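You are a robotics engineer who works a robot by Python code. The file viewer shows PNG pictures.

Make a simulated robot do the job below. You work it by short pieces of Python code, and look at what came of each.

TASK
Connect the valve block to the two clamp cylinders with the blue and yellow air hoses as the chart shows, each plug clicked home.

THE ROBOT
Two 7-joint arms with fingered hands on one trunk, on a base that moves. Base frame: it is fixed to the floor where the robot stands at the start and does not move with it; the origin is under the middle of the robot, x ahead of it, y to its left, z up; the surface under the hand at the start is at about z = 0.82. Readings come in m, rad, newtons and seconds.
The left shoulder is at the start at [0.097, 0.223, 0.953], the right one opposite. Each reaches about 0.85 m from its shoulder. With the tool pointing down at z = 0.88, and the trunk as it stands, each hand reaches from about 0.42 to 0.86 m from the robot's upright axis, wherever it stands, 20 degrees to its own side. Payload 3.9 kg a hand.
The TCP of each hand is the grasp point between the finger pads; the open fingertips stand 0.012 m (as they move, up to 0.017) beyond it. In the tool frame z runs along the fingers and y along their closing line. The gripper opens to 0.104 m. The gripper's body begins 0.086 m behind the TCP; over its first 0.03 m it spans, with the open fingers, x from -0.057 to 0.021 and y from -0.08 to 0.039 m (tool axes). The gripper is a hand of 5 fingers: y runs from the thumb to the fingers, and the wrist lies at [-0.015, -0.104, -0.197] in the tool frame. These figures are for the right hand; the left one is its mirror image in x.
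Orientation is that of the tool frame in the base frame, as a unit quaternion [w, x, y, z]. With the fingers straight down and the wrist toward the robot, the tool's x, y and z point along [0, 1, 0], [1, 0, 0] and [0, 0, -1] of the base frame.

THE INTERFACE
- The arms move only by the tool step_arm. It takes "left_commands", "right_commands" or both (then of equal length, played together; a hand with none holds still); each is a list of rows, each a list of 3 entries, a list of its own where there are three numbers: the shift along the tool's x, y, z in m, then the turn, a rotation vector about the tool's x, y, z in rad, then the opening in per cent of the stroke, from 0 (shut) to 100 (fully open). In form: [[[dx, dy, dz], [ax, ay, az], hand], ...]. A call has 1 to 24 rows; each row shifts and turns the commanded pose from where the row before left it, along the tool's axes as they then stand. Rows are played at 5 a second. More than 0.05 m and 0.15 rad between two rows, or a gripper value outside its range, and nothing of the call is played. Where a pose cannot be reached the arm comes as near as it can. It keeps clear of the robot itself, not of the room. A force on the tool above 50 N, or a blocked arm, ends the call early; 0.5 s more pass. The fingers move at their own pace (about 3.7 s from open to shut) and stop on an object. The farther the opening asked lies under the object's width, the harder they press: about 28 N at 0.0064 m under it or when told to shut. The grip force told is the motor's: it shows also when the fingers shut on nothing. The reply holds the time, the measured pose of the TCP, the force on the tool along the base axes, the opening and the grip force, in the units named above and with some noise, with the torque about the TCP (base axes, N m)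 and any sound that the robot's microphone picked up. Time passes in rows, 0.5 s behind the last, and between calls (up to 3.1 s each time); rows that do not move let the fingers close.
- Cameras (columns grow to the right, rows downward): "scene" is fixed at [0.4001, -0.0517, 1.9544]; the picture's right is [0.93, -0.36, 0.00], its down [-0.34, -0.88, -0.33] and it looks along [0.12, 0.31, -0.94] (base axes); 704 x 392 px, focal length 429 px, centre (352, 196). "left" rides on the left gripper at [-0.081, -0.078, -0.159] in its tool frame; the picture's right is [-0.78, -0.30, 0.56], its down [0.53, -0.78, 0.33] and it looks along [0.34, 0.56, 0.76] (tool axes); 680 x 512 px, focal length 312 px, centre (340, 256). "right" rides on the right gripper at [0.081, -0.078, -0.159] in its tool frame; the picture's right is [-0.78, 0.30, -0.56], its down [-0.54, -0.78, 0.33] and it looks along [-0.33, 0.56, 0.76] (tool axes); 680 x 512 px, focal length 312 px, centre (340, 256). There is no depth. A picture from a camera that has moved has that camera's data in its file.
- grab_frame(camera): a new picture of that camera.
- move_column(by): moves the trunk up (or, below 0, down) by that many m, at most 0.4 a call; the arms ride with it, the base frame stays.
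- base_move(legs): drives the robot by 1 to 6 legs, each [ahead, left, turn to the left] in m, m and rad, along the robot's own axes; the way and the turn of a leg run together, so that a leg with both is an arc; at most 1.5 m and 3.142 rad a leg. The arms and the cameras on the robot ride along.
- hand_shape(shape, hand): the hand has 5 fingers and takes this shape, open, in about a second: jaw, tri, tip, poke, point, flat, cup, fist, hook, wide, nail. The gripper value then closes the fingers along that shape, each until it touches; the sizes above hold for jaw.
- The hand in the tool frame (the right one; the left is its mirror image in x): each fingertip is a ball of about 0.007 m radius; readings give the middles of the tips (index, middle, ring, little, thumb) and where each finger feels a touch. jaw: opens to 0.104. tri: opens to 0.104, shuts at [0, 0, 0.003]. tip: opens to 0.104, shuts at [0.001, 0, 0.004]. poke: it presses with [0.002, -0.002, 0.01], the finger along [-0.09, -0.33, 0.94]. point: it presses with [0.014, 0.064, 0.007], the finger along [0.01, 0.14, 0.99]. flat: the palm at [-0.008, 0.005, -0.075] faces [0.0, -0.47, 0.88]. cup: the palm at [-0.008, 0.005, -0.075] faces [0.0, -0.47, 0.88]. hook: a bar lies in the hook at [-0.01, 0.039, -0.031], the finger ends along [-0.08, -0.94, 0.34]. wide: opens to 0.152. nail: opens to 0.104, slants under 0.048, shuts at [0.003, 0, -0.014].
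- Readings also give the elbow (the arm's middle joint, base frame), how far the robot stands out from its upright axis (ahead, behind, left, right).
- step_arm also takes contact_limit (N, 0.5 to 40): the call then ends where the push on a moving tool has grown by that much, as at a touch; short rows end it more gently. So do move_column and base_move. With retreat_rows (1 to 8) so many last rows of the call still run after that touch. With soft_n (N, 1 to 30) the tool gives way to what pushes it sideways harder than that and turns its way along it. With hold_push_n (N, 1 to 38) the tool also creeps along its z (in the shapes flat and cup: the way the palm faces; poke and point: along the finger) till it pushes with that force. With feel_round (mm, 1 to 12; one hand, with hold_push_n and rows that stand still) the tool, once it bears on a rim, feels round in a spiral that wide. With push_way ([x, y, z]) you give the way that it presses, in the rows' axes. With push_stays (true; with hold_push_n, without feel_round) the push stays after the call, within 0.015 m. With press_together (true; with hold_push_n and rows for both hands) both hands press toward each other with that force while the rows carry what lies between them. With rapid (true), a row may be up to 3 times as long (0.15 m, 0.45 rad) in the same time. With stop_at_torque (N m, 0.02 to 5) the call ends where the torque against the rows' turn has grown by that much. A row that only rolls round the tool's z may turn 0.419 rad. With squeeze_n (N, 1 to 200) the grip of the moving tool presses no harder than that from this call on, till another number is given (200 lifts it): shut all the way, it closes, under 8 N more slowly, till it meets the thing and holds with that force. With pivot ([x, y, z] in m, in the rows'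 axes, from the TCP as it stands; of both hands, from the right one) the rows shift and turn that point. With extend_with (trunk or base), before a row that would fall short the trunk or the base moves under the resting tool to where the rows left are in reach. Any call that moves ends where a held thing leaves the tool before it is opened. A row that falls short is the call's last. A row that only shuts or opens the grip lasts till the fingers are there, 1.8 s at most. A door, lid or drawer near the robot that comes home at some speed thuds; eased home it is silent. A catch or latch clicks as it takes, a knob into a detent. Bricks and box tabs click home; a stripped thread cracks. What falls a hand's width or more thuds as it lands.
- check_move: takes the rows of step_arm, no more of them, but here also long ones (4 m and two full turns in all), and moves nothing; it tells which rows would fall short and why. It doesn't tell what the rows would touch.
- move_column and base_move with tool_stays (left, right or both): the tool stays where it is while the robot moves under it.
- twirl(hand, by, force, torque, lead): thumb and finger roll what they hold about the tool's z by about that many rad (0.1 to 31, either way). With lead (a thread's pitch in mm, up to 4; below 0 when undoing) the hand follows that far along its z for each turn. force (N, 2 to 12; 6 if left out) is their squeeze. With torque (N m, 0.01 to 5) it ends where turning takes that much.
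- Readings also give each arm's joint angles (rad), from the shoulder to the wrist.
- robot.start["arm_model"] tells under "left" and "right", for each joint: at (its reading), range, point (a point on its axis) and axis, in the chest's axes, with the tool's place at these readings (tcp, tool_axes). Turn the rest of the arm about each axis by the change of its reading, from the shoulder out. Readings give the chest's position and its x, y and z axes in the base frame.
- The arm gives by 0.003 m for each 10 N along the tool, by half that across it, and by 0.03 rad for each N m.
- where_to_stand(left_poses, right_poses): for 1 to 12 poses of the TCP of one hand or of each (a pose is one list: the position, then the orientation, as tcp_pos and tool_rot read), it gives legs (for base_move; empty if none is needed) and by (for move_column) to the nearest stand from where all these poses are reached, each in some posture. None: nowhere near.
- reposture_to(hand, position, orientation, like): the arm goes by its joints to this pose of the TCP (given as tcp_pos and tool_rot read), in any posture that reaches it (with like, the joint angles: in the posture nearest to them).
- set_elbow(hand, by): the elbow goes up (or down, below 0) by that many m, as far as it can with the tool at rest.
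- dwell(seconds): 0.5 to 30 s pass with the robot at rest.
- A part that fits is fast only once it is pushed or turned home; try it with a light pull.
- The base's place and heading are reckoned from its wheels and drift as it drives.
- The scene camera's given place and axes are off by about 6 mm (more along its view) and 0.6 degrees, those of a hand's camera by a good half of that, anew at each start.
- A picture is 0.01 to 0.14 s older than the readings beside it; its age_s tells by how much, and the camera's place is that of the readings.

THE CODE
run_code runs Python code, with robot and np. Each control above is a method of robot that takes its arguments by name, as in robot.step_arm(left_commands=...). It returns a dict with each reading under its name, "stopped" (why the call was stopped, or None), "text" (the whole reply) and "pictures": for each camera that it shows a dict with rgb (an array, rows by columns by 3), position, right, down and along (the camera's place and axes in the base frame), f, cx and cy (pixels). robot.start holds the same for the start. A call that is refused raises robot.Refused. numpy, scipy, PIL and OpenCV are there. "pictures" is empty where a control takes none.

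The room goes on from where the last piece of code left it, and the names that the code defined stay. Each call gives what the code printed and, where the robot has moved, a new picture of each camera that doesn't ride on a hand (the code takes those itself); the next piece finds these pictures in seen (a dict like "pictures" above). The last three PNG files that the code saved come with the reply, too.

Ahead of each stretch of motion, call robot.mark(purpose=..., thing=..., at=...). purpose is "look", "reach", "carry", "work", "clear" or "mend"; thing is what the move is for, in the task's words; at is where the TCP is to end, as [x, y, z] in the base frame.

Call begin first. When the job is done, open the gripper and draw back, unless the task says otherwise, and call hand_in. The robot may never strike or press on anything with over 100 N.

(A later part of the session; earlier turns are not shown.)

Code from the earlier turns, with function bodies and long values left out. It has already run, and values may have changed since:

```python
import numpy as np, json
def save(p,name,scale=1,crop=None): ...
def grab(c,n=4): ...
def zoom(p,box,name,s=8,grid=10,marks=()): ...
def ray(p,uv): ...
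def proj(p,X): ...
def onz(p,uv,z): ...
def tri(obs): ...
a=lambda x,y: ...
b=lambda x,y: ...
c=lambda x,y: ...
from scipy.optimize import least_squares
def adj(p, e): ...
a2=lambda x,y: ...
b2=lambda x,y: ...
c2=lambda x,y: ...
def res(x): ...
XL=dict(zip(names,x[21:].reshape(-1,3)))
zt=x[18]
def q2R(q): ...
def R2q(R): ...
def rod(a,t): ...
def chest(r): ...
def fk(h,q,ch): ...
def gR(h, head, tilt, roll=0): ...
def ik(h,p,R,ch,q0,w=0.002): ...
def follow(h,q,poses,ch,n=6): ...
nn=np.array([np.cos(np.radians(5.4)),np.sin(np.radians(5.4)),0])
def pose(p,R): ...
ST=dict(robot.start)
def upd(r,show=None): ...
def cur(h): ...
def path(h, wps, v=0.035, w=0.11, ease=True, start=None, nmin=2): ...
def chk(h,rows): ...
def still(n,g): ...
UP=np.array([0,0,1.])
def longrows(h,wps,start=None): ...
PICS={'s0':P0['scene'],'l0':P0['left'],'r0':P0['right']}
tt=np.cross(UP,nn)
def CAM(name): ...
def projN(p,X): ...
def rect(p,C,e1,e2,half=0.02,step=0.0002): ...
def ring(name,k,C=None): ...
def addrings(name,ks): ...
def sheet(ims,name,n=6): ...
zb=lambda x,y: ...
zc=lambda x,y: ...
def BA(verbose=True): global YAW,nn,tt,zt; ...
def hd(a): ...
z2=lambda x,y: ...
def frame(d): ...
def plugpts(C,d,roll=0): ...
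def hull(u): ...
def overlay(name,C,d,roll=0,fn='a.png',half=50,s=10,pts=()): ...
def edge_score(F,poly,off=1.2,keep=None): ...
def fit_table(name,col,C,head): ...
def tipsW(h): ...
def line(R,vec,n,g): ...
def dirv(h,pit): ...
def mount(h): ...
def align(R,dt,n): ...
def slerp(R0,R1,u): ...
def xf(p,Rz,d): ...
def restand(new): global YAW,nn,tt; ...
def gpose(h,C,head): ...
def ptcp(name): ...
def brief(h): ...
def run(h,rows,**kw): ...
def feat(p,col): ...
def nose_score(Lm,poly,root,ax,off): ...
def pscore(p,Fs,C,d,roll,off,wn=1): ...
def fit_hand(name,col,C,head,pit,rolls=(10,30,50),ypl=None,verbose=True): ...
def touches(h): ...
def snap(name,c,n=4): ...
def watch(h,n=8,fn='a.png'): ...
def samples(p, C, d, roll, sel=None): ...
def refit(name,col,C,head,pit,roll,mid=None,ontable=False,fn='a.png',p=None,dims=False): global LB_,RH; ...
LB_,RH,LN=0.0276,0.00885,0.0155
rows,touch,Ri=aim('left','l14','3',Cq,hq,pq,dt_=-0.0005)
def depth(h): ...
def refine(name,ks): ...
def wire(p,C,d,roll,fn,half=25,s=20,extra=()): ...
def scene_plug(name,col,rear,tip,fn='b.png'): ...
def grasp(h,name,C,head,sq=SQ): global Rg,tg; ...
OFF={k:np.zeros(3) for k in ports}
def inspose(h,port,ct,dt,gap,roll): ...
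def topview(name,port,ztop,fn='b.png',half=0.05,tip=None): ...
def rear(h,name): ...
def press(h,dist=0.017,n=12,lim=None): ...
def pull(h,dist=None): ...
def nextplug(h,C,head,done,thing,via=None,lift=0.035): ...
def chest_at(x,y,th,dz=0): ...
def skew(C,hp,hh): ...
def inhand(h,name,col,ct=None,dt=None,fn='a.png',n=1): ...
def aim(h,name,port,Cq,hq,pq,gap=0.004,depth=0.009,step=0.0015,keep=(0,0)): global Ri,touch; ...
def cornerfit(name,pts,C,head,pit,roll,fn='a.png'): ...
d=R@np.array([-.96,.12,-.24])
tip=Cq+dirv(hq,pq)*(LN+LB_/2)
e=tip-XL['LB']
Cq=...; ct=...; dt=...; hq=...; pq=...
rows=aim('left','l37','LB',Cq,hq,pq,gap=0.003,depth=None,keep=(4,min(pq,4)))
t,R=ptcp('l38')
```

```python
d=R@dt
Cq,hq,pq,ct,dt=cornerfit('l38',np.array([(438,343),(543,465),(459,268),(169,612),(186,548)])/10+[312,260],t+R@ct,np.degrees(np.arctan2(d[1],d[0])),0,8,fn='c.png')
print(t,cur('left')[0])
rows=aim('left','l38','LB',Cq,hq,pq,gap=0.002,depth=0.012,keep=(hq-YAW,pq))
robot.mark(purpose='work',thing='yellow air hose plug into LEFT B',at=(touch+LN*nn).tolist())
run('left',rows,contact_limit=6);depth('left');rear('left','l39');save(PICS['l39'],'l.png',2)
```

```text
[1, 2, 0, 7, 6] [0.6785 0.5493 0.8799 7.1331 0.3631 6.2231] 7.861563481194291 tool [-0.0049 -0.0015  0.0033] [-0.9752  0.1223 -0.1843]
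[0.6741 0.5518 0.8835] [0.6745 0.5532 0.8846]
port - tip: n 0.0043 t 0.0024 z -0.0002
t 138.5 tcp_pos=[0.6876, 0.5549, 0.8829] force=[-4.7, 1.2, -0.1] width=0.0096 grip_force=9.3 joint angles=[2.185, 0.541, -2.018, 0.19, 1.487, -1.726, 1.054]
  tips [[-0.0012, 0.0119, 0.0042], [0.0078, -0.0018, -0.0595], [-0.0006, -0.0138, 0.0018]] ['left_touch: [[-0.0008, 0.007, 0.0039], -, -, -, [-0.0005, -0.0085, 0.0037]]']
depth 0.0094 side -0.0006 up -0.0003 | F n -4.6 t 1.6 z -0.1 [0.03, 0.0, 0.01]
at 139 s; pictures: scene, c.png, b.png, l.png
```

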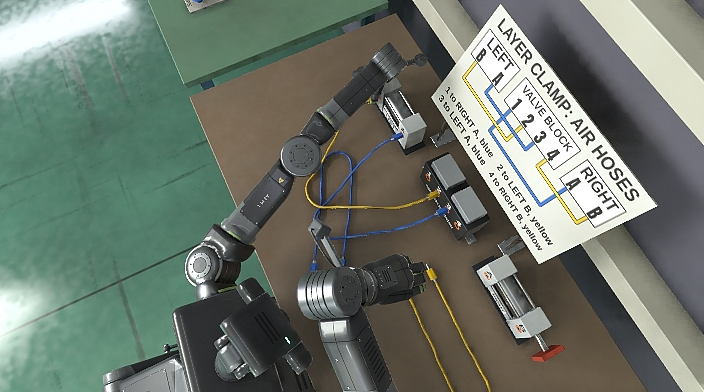

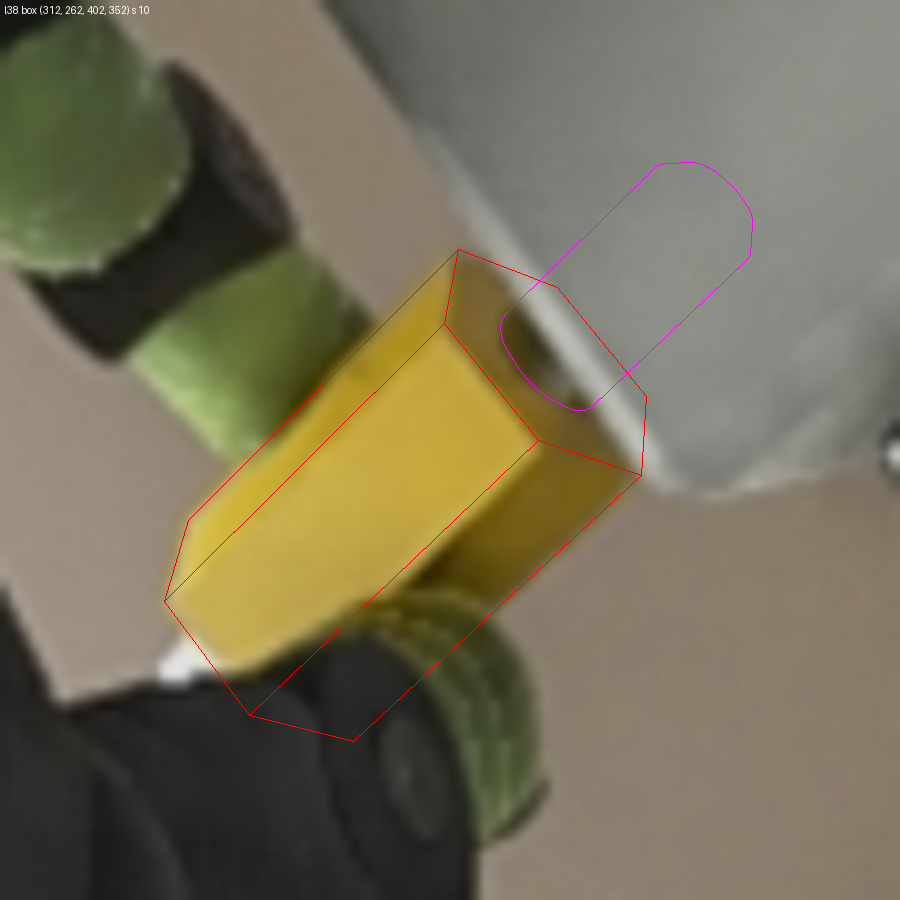

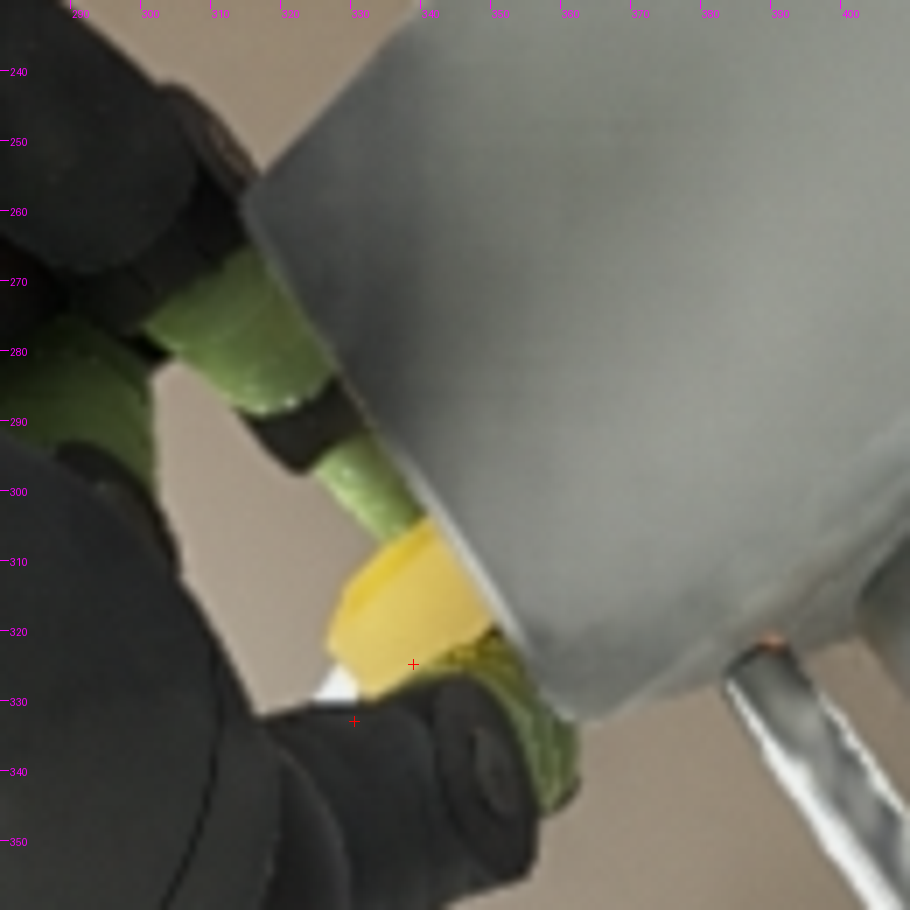

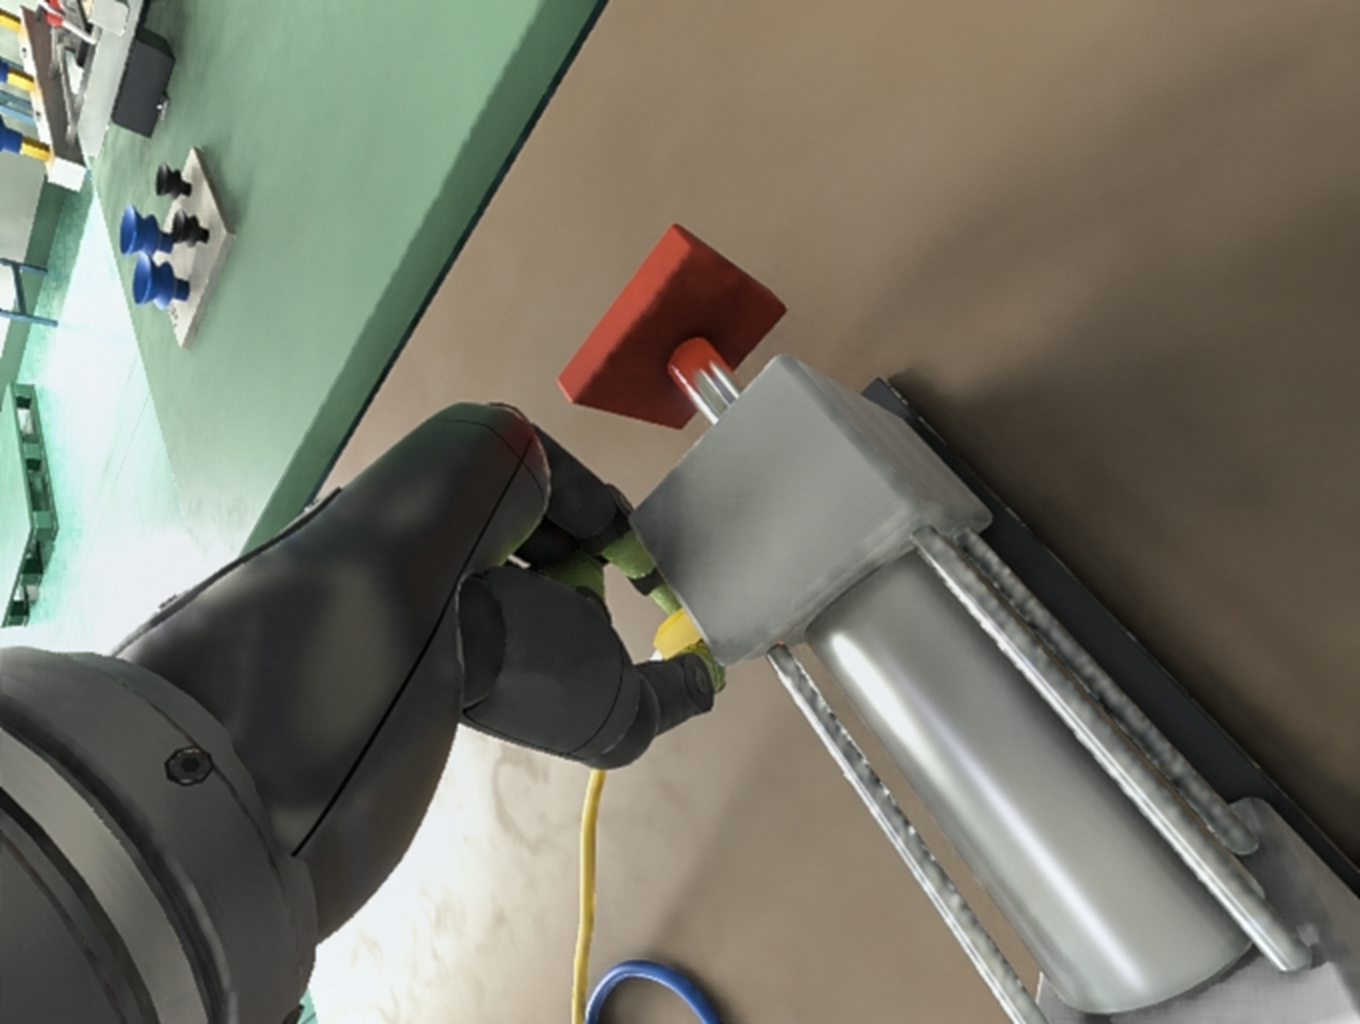

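```python
t,R=ptcp('l39');mid=PICS['l39']['mid'];R2=gR('left',YAW,7,-8);pv=t+R@mid-0.0008*nn
rows=path('left',[(pv-R2@mid,R2,0)],w=0.05,start=(t,R));print(len(rows),chk('left',rows+line(R2,.02*nn,2,0))[:200])
run('left',rows,contact_limit=8);Ri=R2;depth('left');rear('left','l40')
```

```text
8 every row is in reach
left fingertips at the last pose, as now bent (base frame): [[0.706, 0.567, 0.877], [0.69, 0.56, 0.94], [0.672, 0.558, 0.946], [0.66, 0.556, 0.949], [0.707, 0.542, 0.883]]
t 140.4 tcp_pos=[0.6867, 0.5539, 0.8833] force=[1.7, -0.2, -1.8] width=0.0117 grip_force=10.2 joint angles=[2.431, 0.88, -2.143, 1.002, 1.412, -1.595, 1.719]
  tips [[-0.0023, 0.0116, 0.0043], [0.0078, -0.0018, -0.0595], [-0.0021, -0.0133, 0.0017]] ['left_touch: [[-0.0018, 0.0076, 0.0038], -, -, -, [-0.0004, -0.0094, 0.0031]]']
depth 0.0085 side -0.0015 up 0.0001 | F n 1.7 t -0.4 z -1.8 [-0.06, 0.04, 0.02]
at 140 s; pictures: scene, b.png
```

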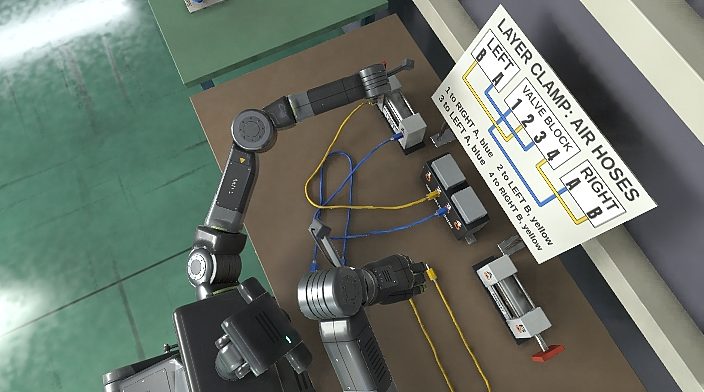

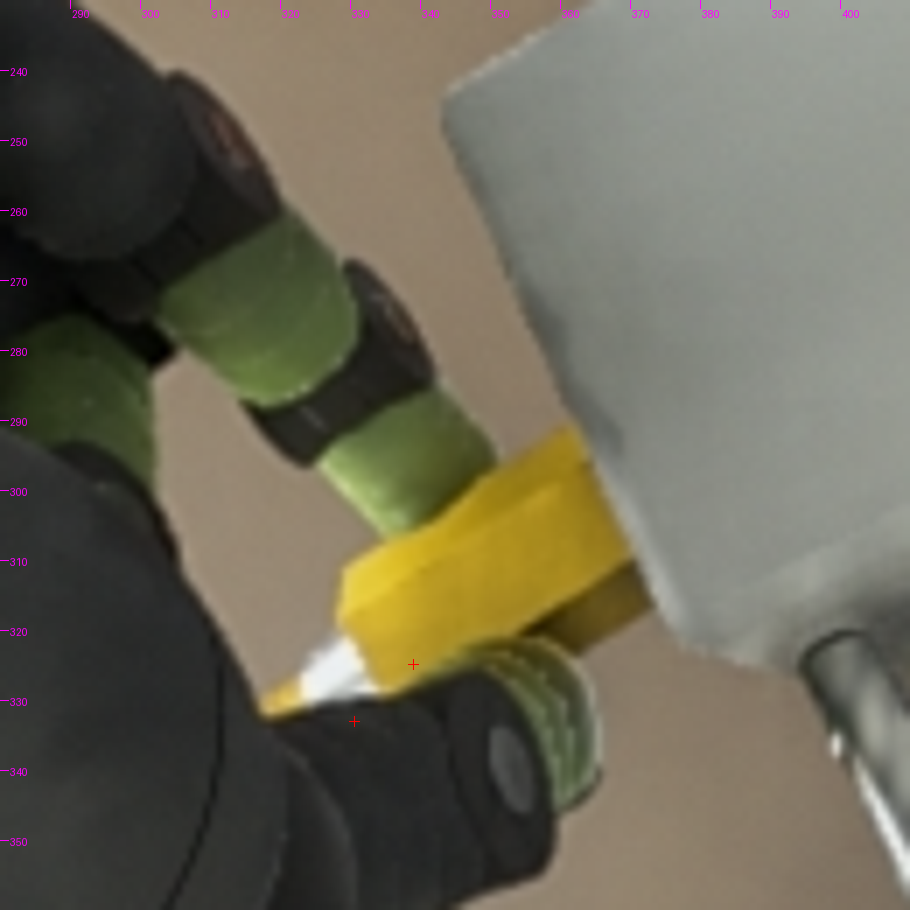

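```python
ok=press('left',0.019,13);rear('left','l41')
if ok: print('holds',pull('left'))
```

```text
t 143.6 tcp_pos=[0.6968, 0.5556, 0.8821] force=[-21.6, -3.5, 2.0] width=0.0078 grip_force=27.9 joint angles=[2.368, 0.806, -2.124, 0.855, 1.433, -1.59, 1.662]
  tips [[-0.0022, 0.0122, 0.004], [0.0078, -0.0018, -0.0595], [0.0094, -0.0105, 0.0007]] ['left_touch: [[-0.0001, 0.0079, 0.0047], -, -, -, [0.0075, -0.0066, 0.0006]]']
depth 0.0187 side -0.0008 up -0.0011 | F n -21.8 t -1.4 z 2.0 [-0.05, 0.12, 0.21]
at 144 s; pictures: scene, b.png
```

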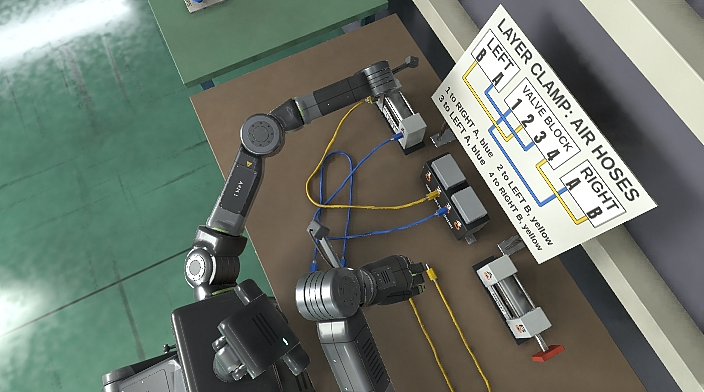

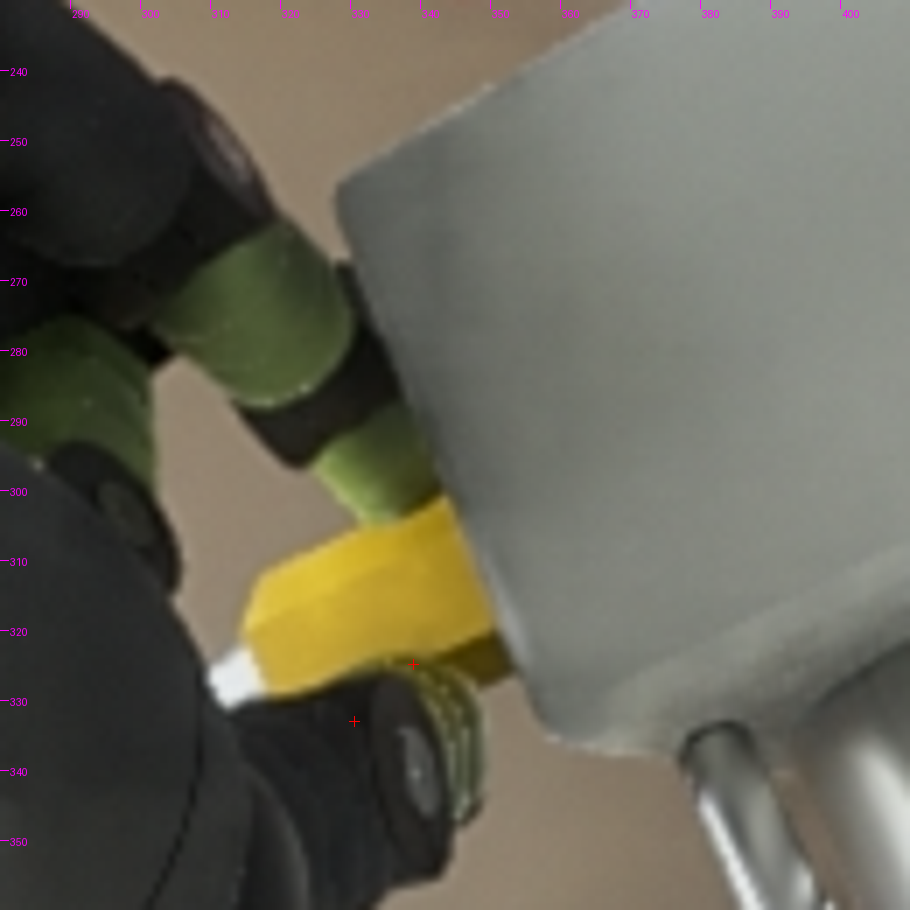

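```python
r=run('left',line(Ri,-0.002*tt+0.001*nn,2,0)+line(Ri,0.006*nn,4,0),contact_limit=13,squeeze_n=200);depth('left');rear('left','l42')
```

```text
t 145.2 tcp_pos=[0.7021, 0.5579, 0.8825] force=[-27.8, -3.0, 1.2] width=0.0072 grip_force=27.9 joint angles=[2.347, 0.78, -2.114, 0.799, 1.436, -1.59, 1.639]
  tips [[-0.0011, 0.011, 0.0034], [0.0078, -0.0018, -0.0595], [0.0124, -0.0105, -0.0004]] ['left_touch: [[-0.0005, 0.0079, 0.0037], -, -, -, [0.012, -0.0057, -0.0002]]']
depth 0.0242 side 0.0010 up -0.0007 | F n -28.0 t -0.4 z 1.2 [-0.06, 0.18, 0.28]
at 145 s; pictures: scene, b.png
```

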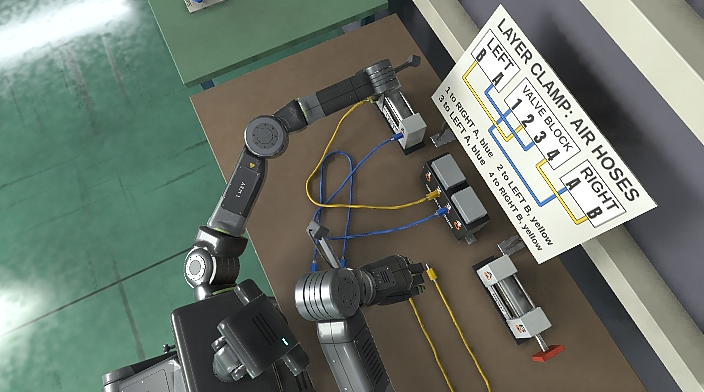

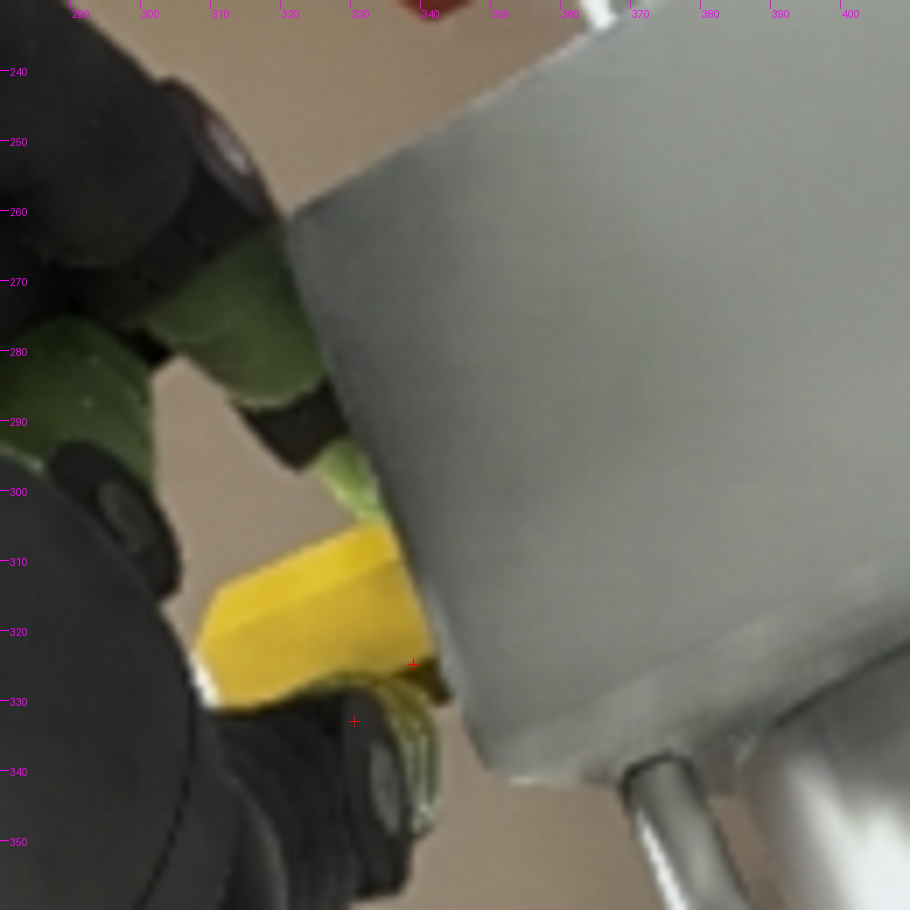

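```python
ims=[]
for nm in ['l39','l40','l41','l42']:
    p=CAM(nm);P_=XL['LB']+OFF['LB'];ims.append(wire(p,P_-nn*(LB_/2+.005),nn,10,None,half=45,s=6,extra=[]))
for nm,k,g in [('l23','LA',.005),('l24','LA',.0005)]:
    p=CAM(nm);P_=XL[k]+OFF[k];ims.append(wire(p,P_-nn*(LB_/2+g),nn,58,None,half=45,s=6,extra=[]))
sheet(ims,'a.png',3);topview('l42','LB',zt+.098,'b.png',half=.06)
snap('s42','scene',2);zoom(PICS['s42'],(340,70,410,130),'c.png',12)
```

```text
at 145 s; pictures: a.png, b.png, c.png
```

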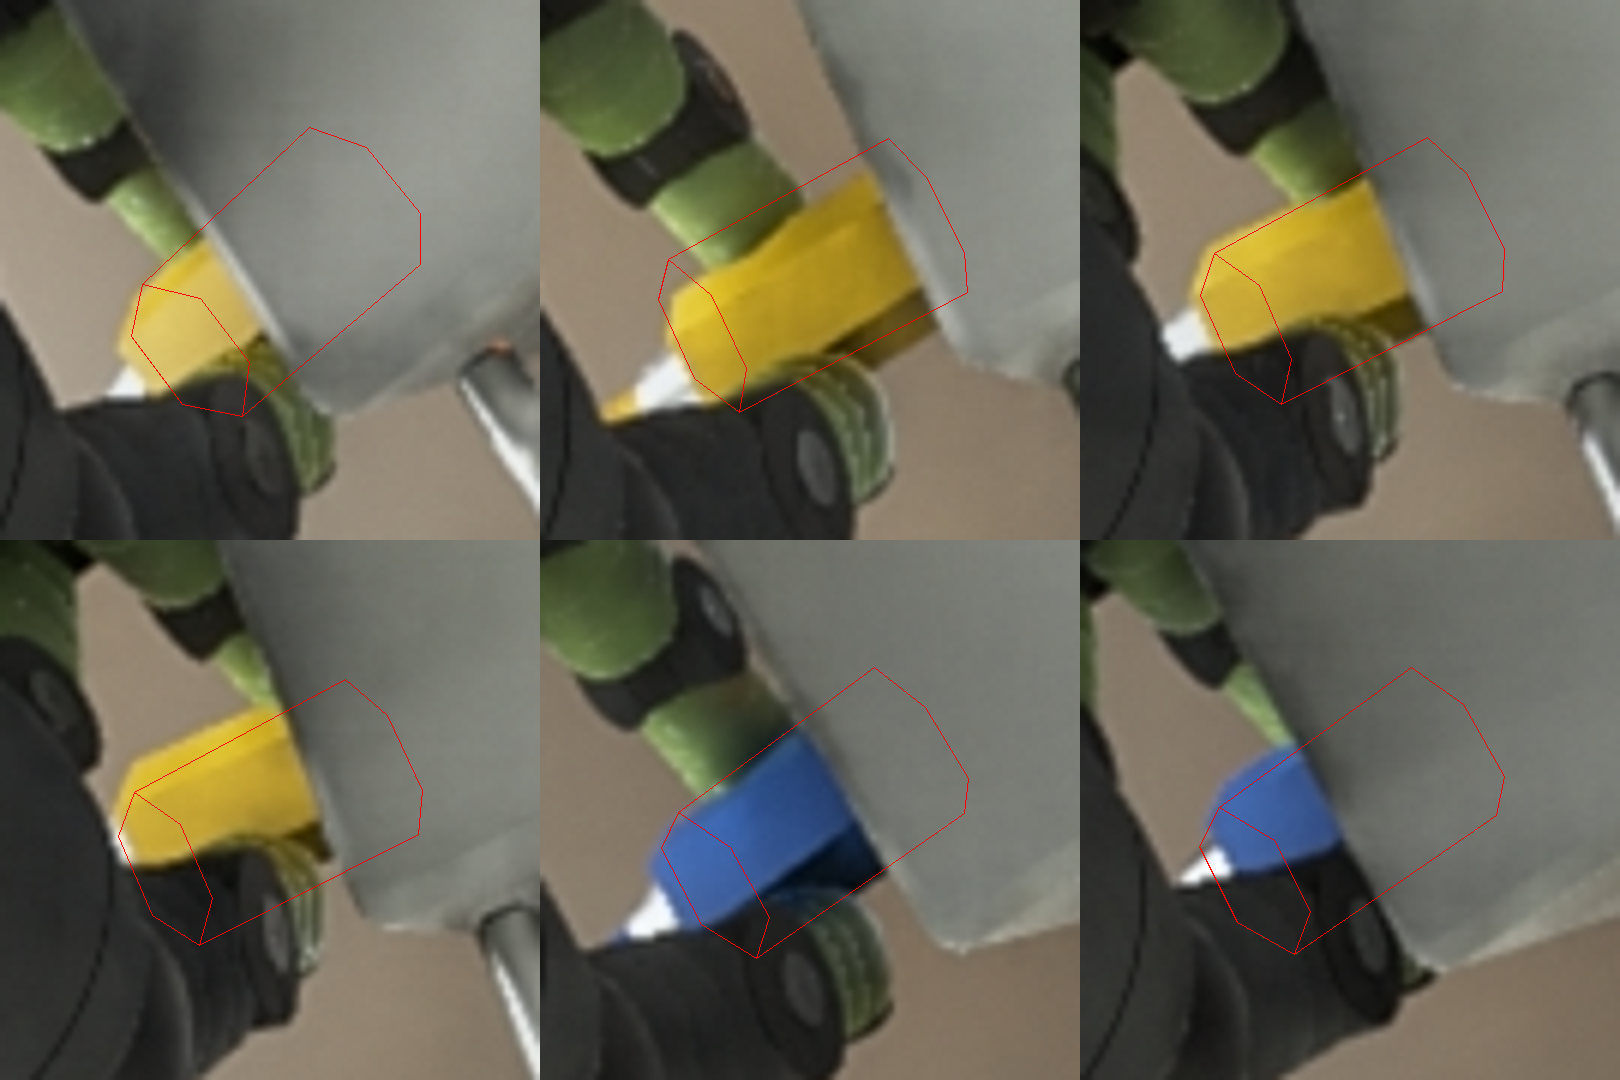

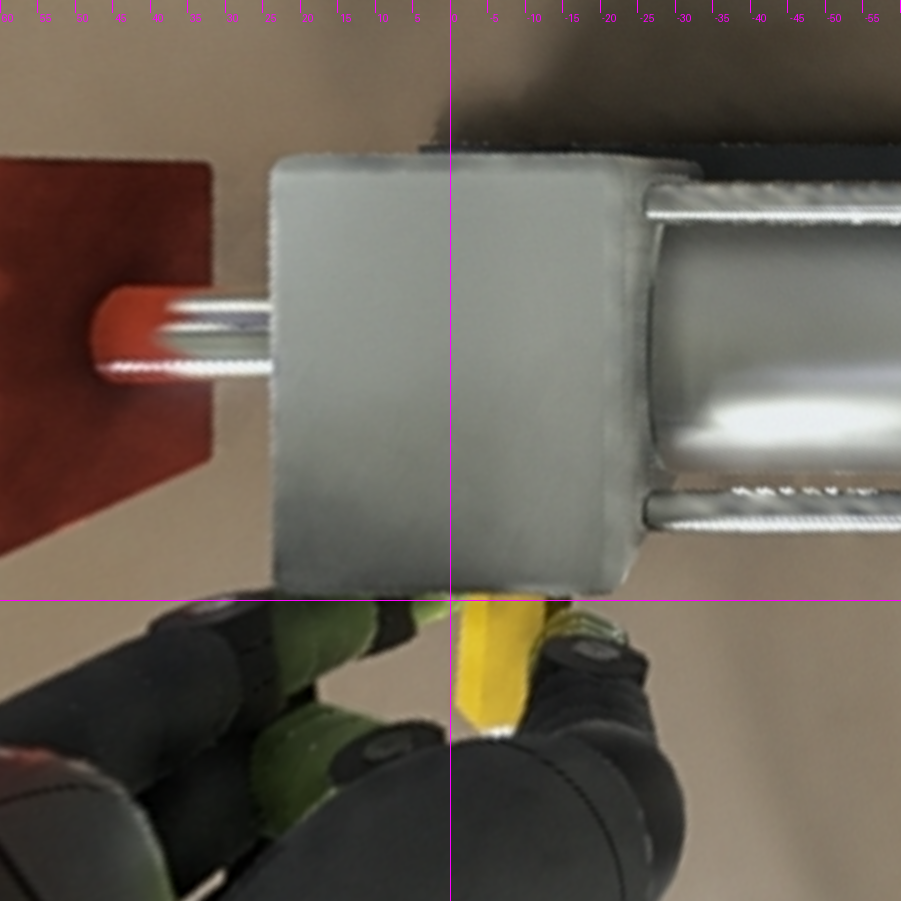

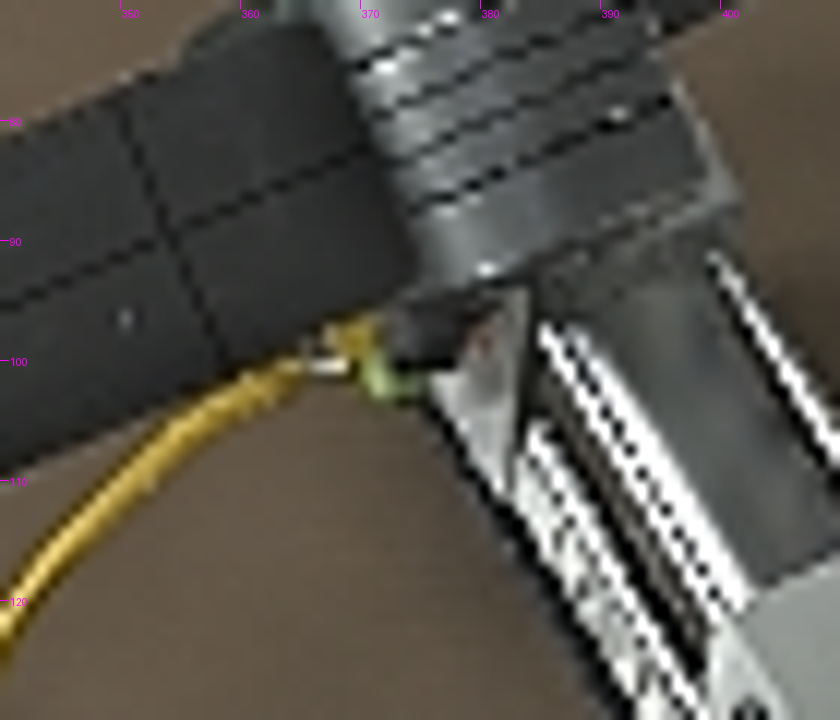

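```python
R2=gR('left',YAW,18,-10);midn=np.array([-0.001,-0.0012,0.003])
tgt=XL['LB']+OFF['LB']-0.028*nn-R2@midn
robot.mark(purpose='mend',thing='yellow air hose plug in LEFT B',at=tgt.tolist())
run('left',line(Ri,-0.011*nn+0.002*tt,3,0)+still(1,23),squeeze_n=10);depth('left')
snap('l43','left',1);t,R=ptcp('l43');t=(t+cur('left')[0])/2
run('left',path('left',[(tgt,R2,23)],v=0.005,w=0.06,start=(t,R)),contact_limit=6);Ri=R2
snap('l44','left',1);P_=XL['LB']+OFF['LB'];wire(CAM('l44'),P_-nn*(LB_/2+.005),nn,10,'a.png',half=50,s=9);topview('l44','LB',zt+.098,'b.png',half=.06)
```

```text
t 147.2 tcp_pos=[0.7034, 0.5547, 0.884] force=[-0.1, 1.0, 0.4] width=0.0246 grip_force=0.1 joint angles=[2.375, 0.819, -2.11, 0.88, 1.419, -1.581, 1.669]
  tips [[0.0007, 0.0206, 0.0037], [0.0084, -0.0041, -0.0477], [0.0005, -0.02, 0.0024]] []
depth 0.0252 side -0.0023 up 0.0008 | F n -0.0 t 1.0 z 0.4 [-0.02, -0.03, -0.01]
t 149.3 tcp_pos=[0.6795, 0.556, 0.8807] force=[0.0, -0.4, -1.1] width=0.0243 grip_force=0.0 joint angles=[2.473, 1.04, -2.098, 1.246, 1.306, -1.515, 1.929]
  tips [[0.0007, 0.0206, 0.0037], [0.0084, -0.0041, -0.0477], [0.0004, -0.0203, 0.0035]] []
at 149 s; pictures: scene, a.png, b.png
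```

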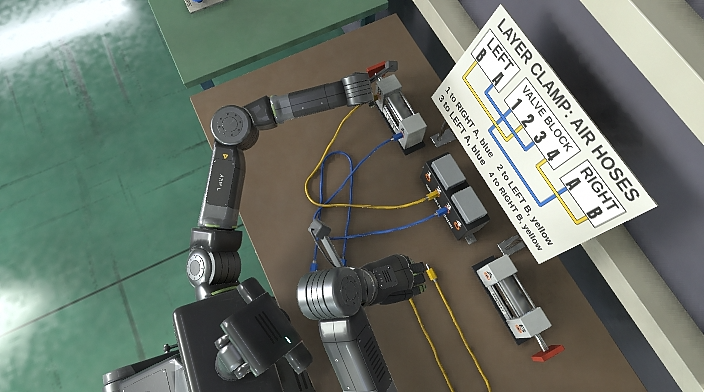

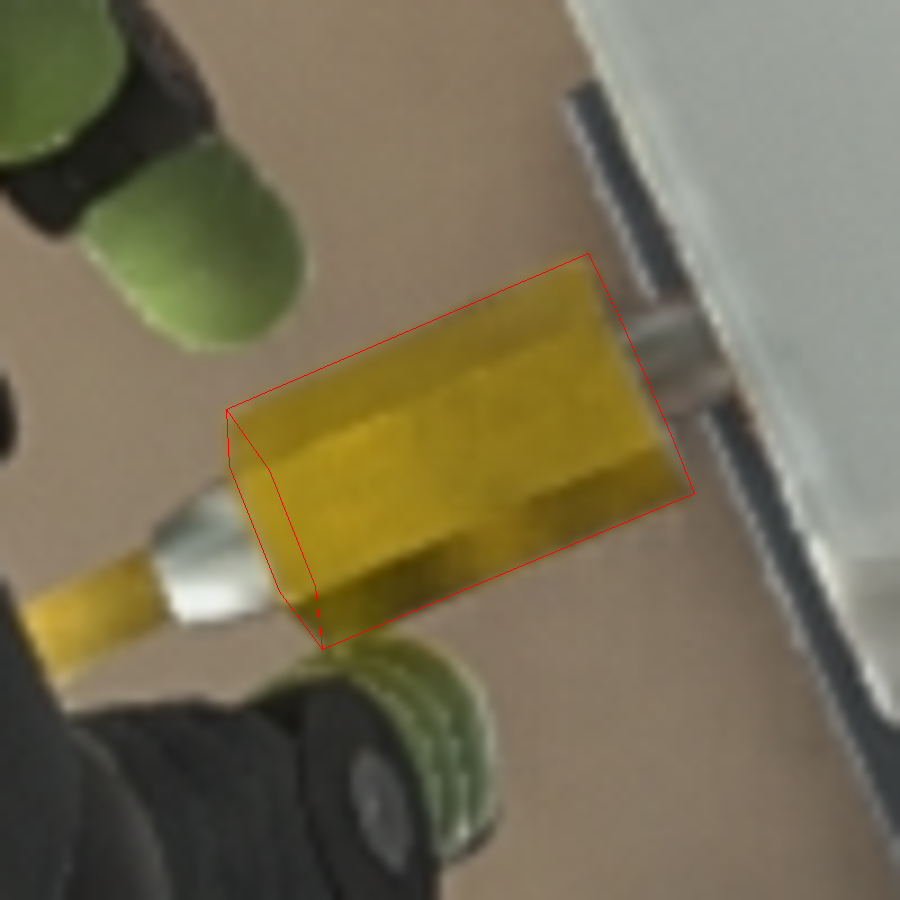

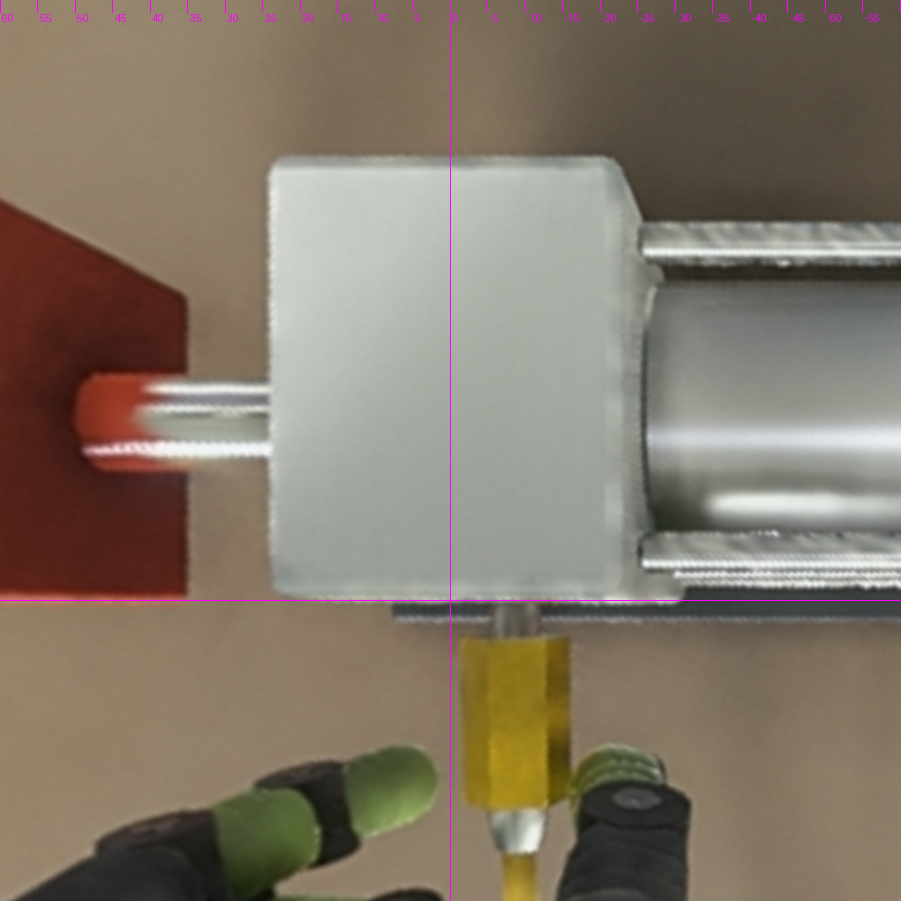

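```python
robot.mark(purpose='work',thing='yellow air hose plug into LEFT B',at=(tgt+0.008*nn).tolist())
run('left',line(Ri,0.0015*nn-0.0005*tt,1,0)+still(1,0),squeeze_n=28);depth('left')
tc=touches('left')
if tc and tc[0] and tc[4] and ST['left_grip_force']>12:
    r=run('left',line(Ri,0.019*nn-0.004*tt,10,0),contact_limit=33);depth('left')
snap('l45','left',1);wire(CAM('l45'),P_-nn*(LB_/2+.0005),nn,10,'a.png',half=50,s=9,extra=[P_-nn*(LB_/2+.005)]);
```

```text
t 150.4 tcp_pos=[0.6811, 0.5556, 0.8798] force=[-2.6, -0.9, -0.1] width=0.01 grip_force=28.0 joint angles=[2.466, 1.033, -2.096, 1.237, 1.307, -1.513, 1.929]
  tips [[-0.0032, 0.01, 0.0035], [0.0091, -0.0037, -0.0484], [0.0001, -0.0135, 0.0031]] ['left_touch: [[-0.0031, 0.0056, 0.0042], -, -, -, [0.0, -0.0087, 0.0032]]']
depth 0.0030 side 0.0007 up -0.0034 | F n -2.7 t -0.7 z -0.1 [-0.05, 0.04, 0.06]
t 152.8 tcp_pos=[0.691, 0.5551, 0.8806] force=[-24.4, 1.4, 1.0] width=0.0081 grip_force=28.1 joint angles=[2.45, 0.97, -2.126, 1.152, 1.347, -1.497, 1.913]
  tips [[-0.0013, 0.0124, 0.004], [0.0075, -0.002, -0.0583], [0.008, -0.0107, 0.0009]] ['left_touch: [[0.0001, 0.0075, 0.0036], -, -, -, [0.0068, -0.0073, 0.0025]]']
depth 0.0128 side -0.0007 up -0.0026 | F n -24.2 t 3.7 z 1.0 [-0.03, 0.11, 0.23]
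at 153 s; pictures: scene, a.png
```

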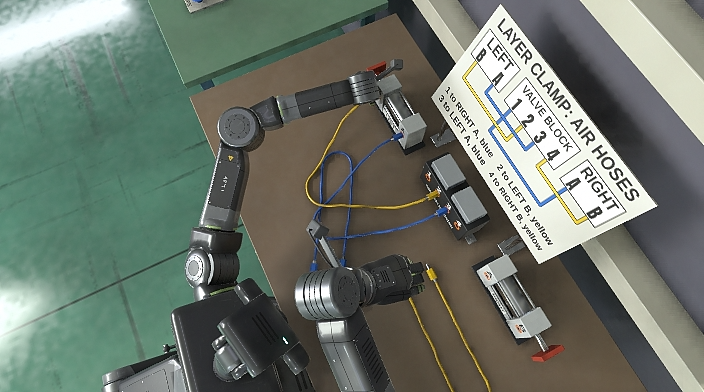

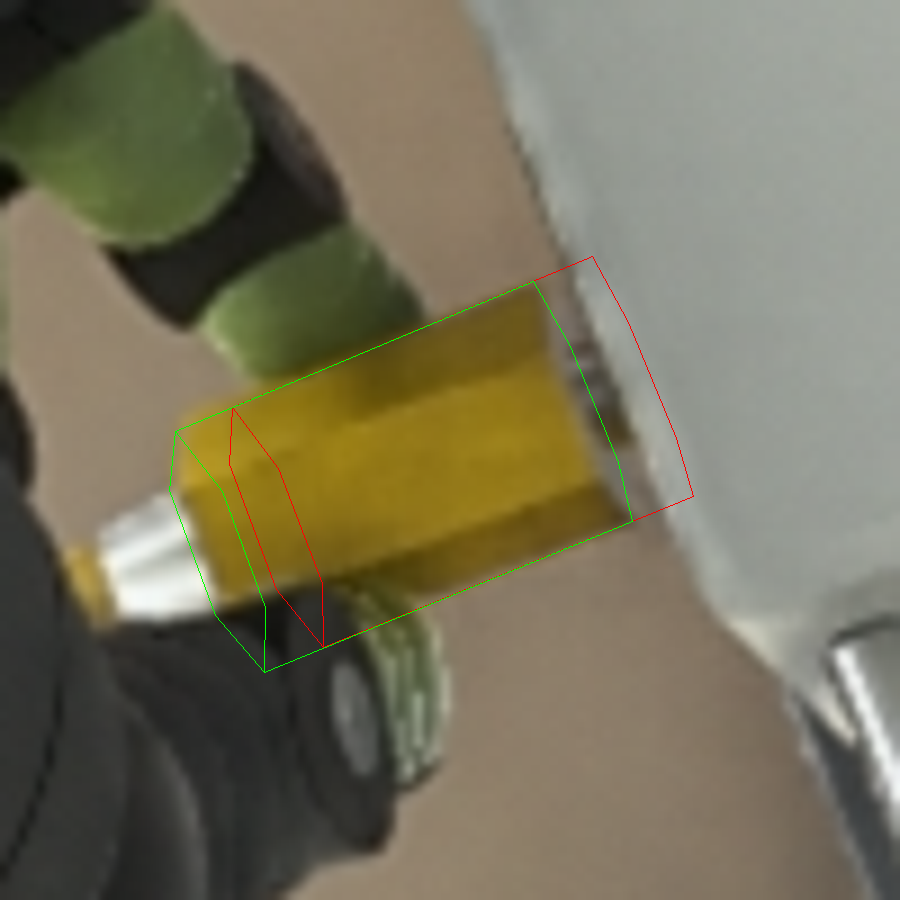

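```python
r=run('left',line(Ri,0.008*nn-0.0045*tt,4,0),contact_limit=14);depth('left')
snap('l46','left',1);wire(CAM('l46'),P_-nn*(LB_/2+.0005),nn,10,'a.png',half=50,s=9,extra=[P_-nn*(LB_/2+.005)]);
```

```text
t 154.0 tcp_pos=[0.6962, 0.5535, 0.8805] force=[-29.0, 3.7, 0.9] width=0.0087 grip_force=27.9 joint angles=[2.431, 0.946, -2.119, 1.119, 1.353, -1.496, 1.909]
  tips [[-0.0003, 0.0132, 0.0027], [0.0075, -0.002, -0.0583], [0.0121, -0.0103, -0.0003]] ['left_touch: [[0.0, 0.0085, 0.0043], -, -, -, [0.0117, -0.0049, 0.0004]]']
depth 0.0179 side -0.0028 up -0.0027 | F n -28.5 t 6.4 z 0.9 [0.0, 0.11, 0.33]
at 154 s; pictures: scene, a.png
```

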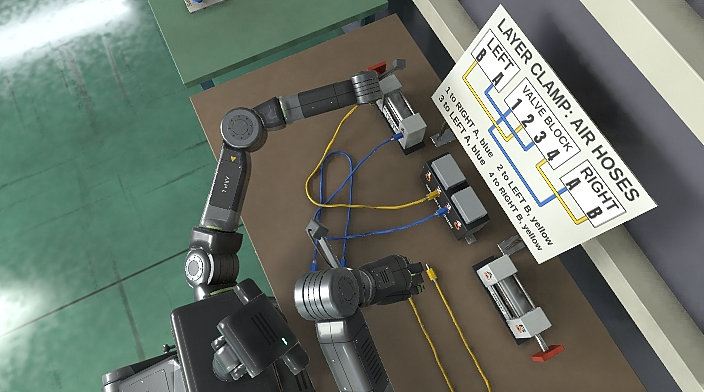

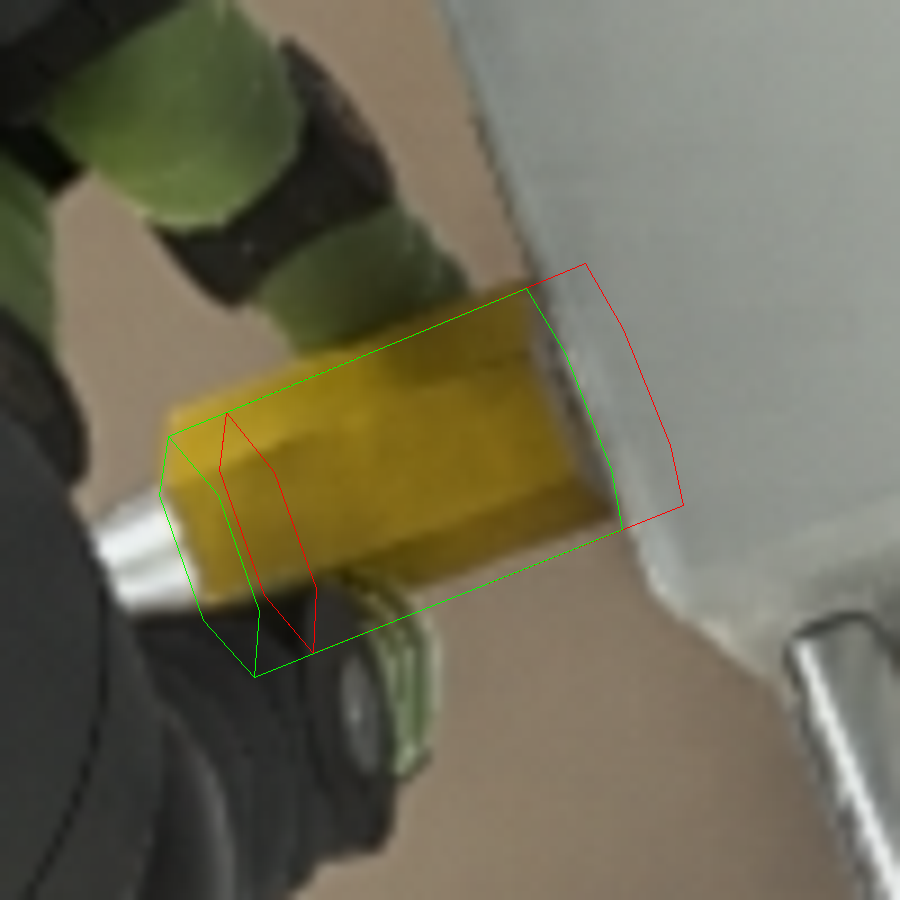

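```python
r=run('left',line(Ri,0.0005*nn-0.007*tt+0.002*UP,4,0),contact_limit=15);depth('left')
snap('l47','left',1);wire(CAM('l47'),P_-nn*(LB_/2+.0005),nn,10,'a.png',half=50,s=9,extra=[P_-nn*(LB_/2+.005)]);
```

```text
t 155.1 tcp_pos=[0.7007, 0.548, 0.8815] force=[-21.7, 7.2, 1.2] width=0.0093 grip_force=28.2 joint angles=[2.429, 0.932, -2.112, 1.117, 1.349, -1.503, 1.925]
  tips [[-0.0003, 0.0165, 0.0046], [0.0075, -0.002, -0.0583], [0.0098, -0.0065, -0.0012]] ['left_touch: [[0.0002, 0.0134, 0.0057], -, -, -, [0.0104, -0.0014, -0.0003]]', 'heard: snap']
depth 0.0218 side -0.0087 up -0.0017 | F n -20.9 t 9.2 z 1.2 [0.1, 0.11, 0.32]
at 155 s; pictures: scene, a.png
```

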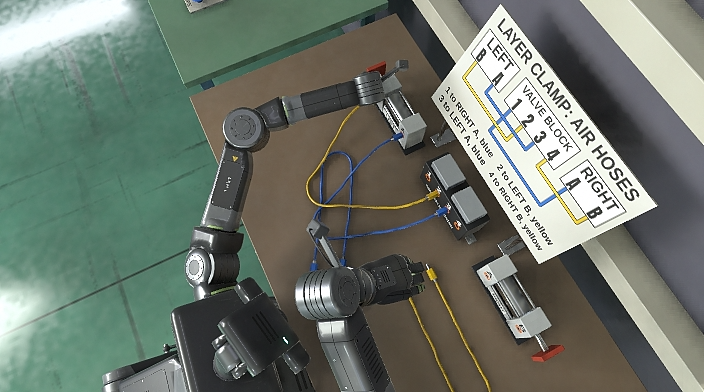

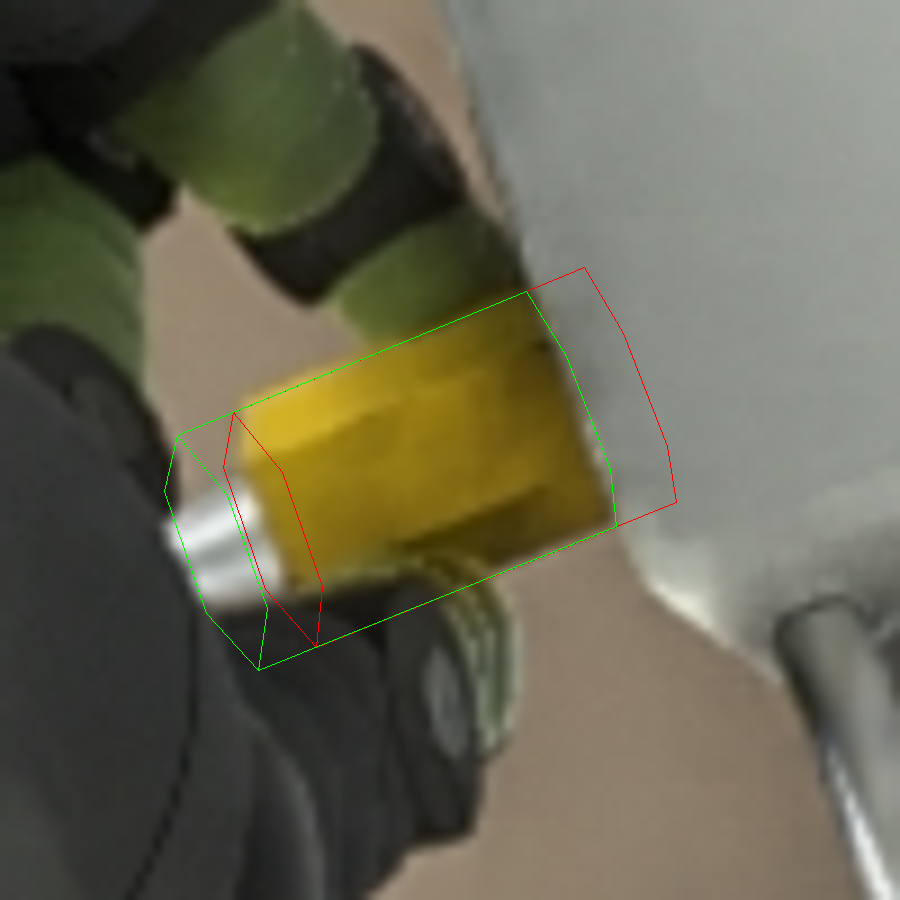

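```python
run('left',line(Ri,-0.0175*nn+0.0135*tt-0.0015*UP,5,0)+still(2,0),squeeze_n=18);depth('left')
f=np.array(ST['left_mean force'])@nn
if f<3.5:
    run('left',line(Ri,-0.003*nn,2,0)+still(2,0));depth('left');f=np.array(ST['left_mean force'])@nn
print('pull',f)
if f>=3.5:
    p0,R0=cur('left');back=p0-0.022*nn-0.04*R0[:,2];Rw=gR('left',-70,4);wait=np.array([0.55,0.36,0.96])
    robot.mark(purpose='clear',thing='yellow air hose plug in LEFT B',at=wait.tolist())
    run('left',still(1,28))
    rows=path('left',[(back,R0,34),(wait,Rw,34)],v=0.025,w=0.1);c_=chk('left',rows);print(len(rows),c_[:100])
    if c_.startswith('every'):run('left',rows)
    save(snap('l48','left',2),'l.png',2);save(snap('r48','right',2),'r.png',2)
```

```text
t 156.8 tcp_pos=[0.6956, 0.553, 0.8819] force=[7.1, 0.7, 1.0] width=0.009 grip_force=18.1 joint angles=[2.456, 0.993, -2.103, 1.187, 1.326, -1.492, 1.92]
  tips [[-0.0004, 0.0133, 0.0049], [0.0075, -0.002, -0.0583], [0.0067, -0.0101, 0.0005]] ['left_mean force: [4.09, 1.31, 2.2]', 'left_touch: [[0.0004, 0.0097, 0.0039], -, -, -, [0.007, -0.0063, 0.0025]]']
depth 0.0172 side -0.0032 up -0.0013 | F n 7.1 t 0.0 z 1.0 [0.01, -0.03, -0.01]
pull 4.19539495335585
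t 159.6 tcp_pos=[0.6956, 0.5521, 0.8819] force=[-0.6, -0.4, -0.9] width=0.0296 grip_force=0.0 joint angles=[2.45, 0.988, -2.101, 1.176, 1.328, -1.491, 1.913]
  tips [[-0.0007, 0.0217, 0.004], [0.0094, -0.0041, -0.0482], [0.001, -0.0223, 0.0028]] ['left_mean force: [0.38, 0.28, -0.06]']
19 every row is in reach
left fingertips at the last pose, as now bent (base frame): [[0.569, 0.368, 0.
t 163.9 tcp_pos=[0.5486, 0.3608, 0.9615] force=[-0.5, 0.0, -0.2] width=0.0351 grip_force=0.1 joint angles=[2.635, 1.288, -1.738, 2.007, 1.47, -1.616, 1.038]
  tips [[0.0004, 0.0253, 0.0039], [0.0085, -0.0045, -0.0471], [-0.0002, -0.0254, 0.0024]] []
at 164 s; pictures: scene, l.png, r.png
```

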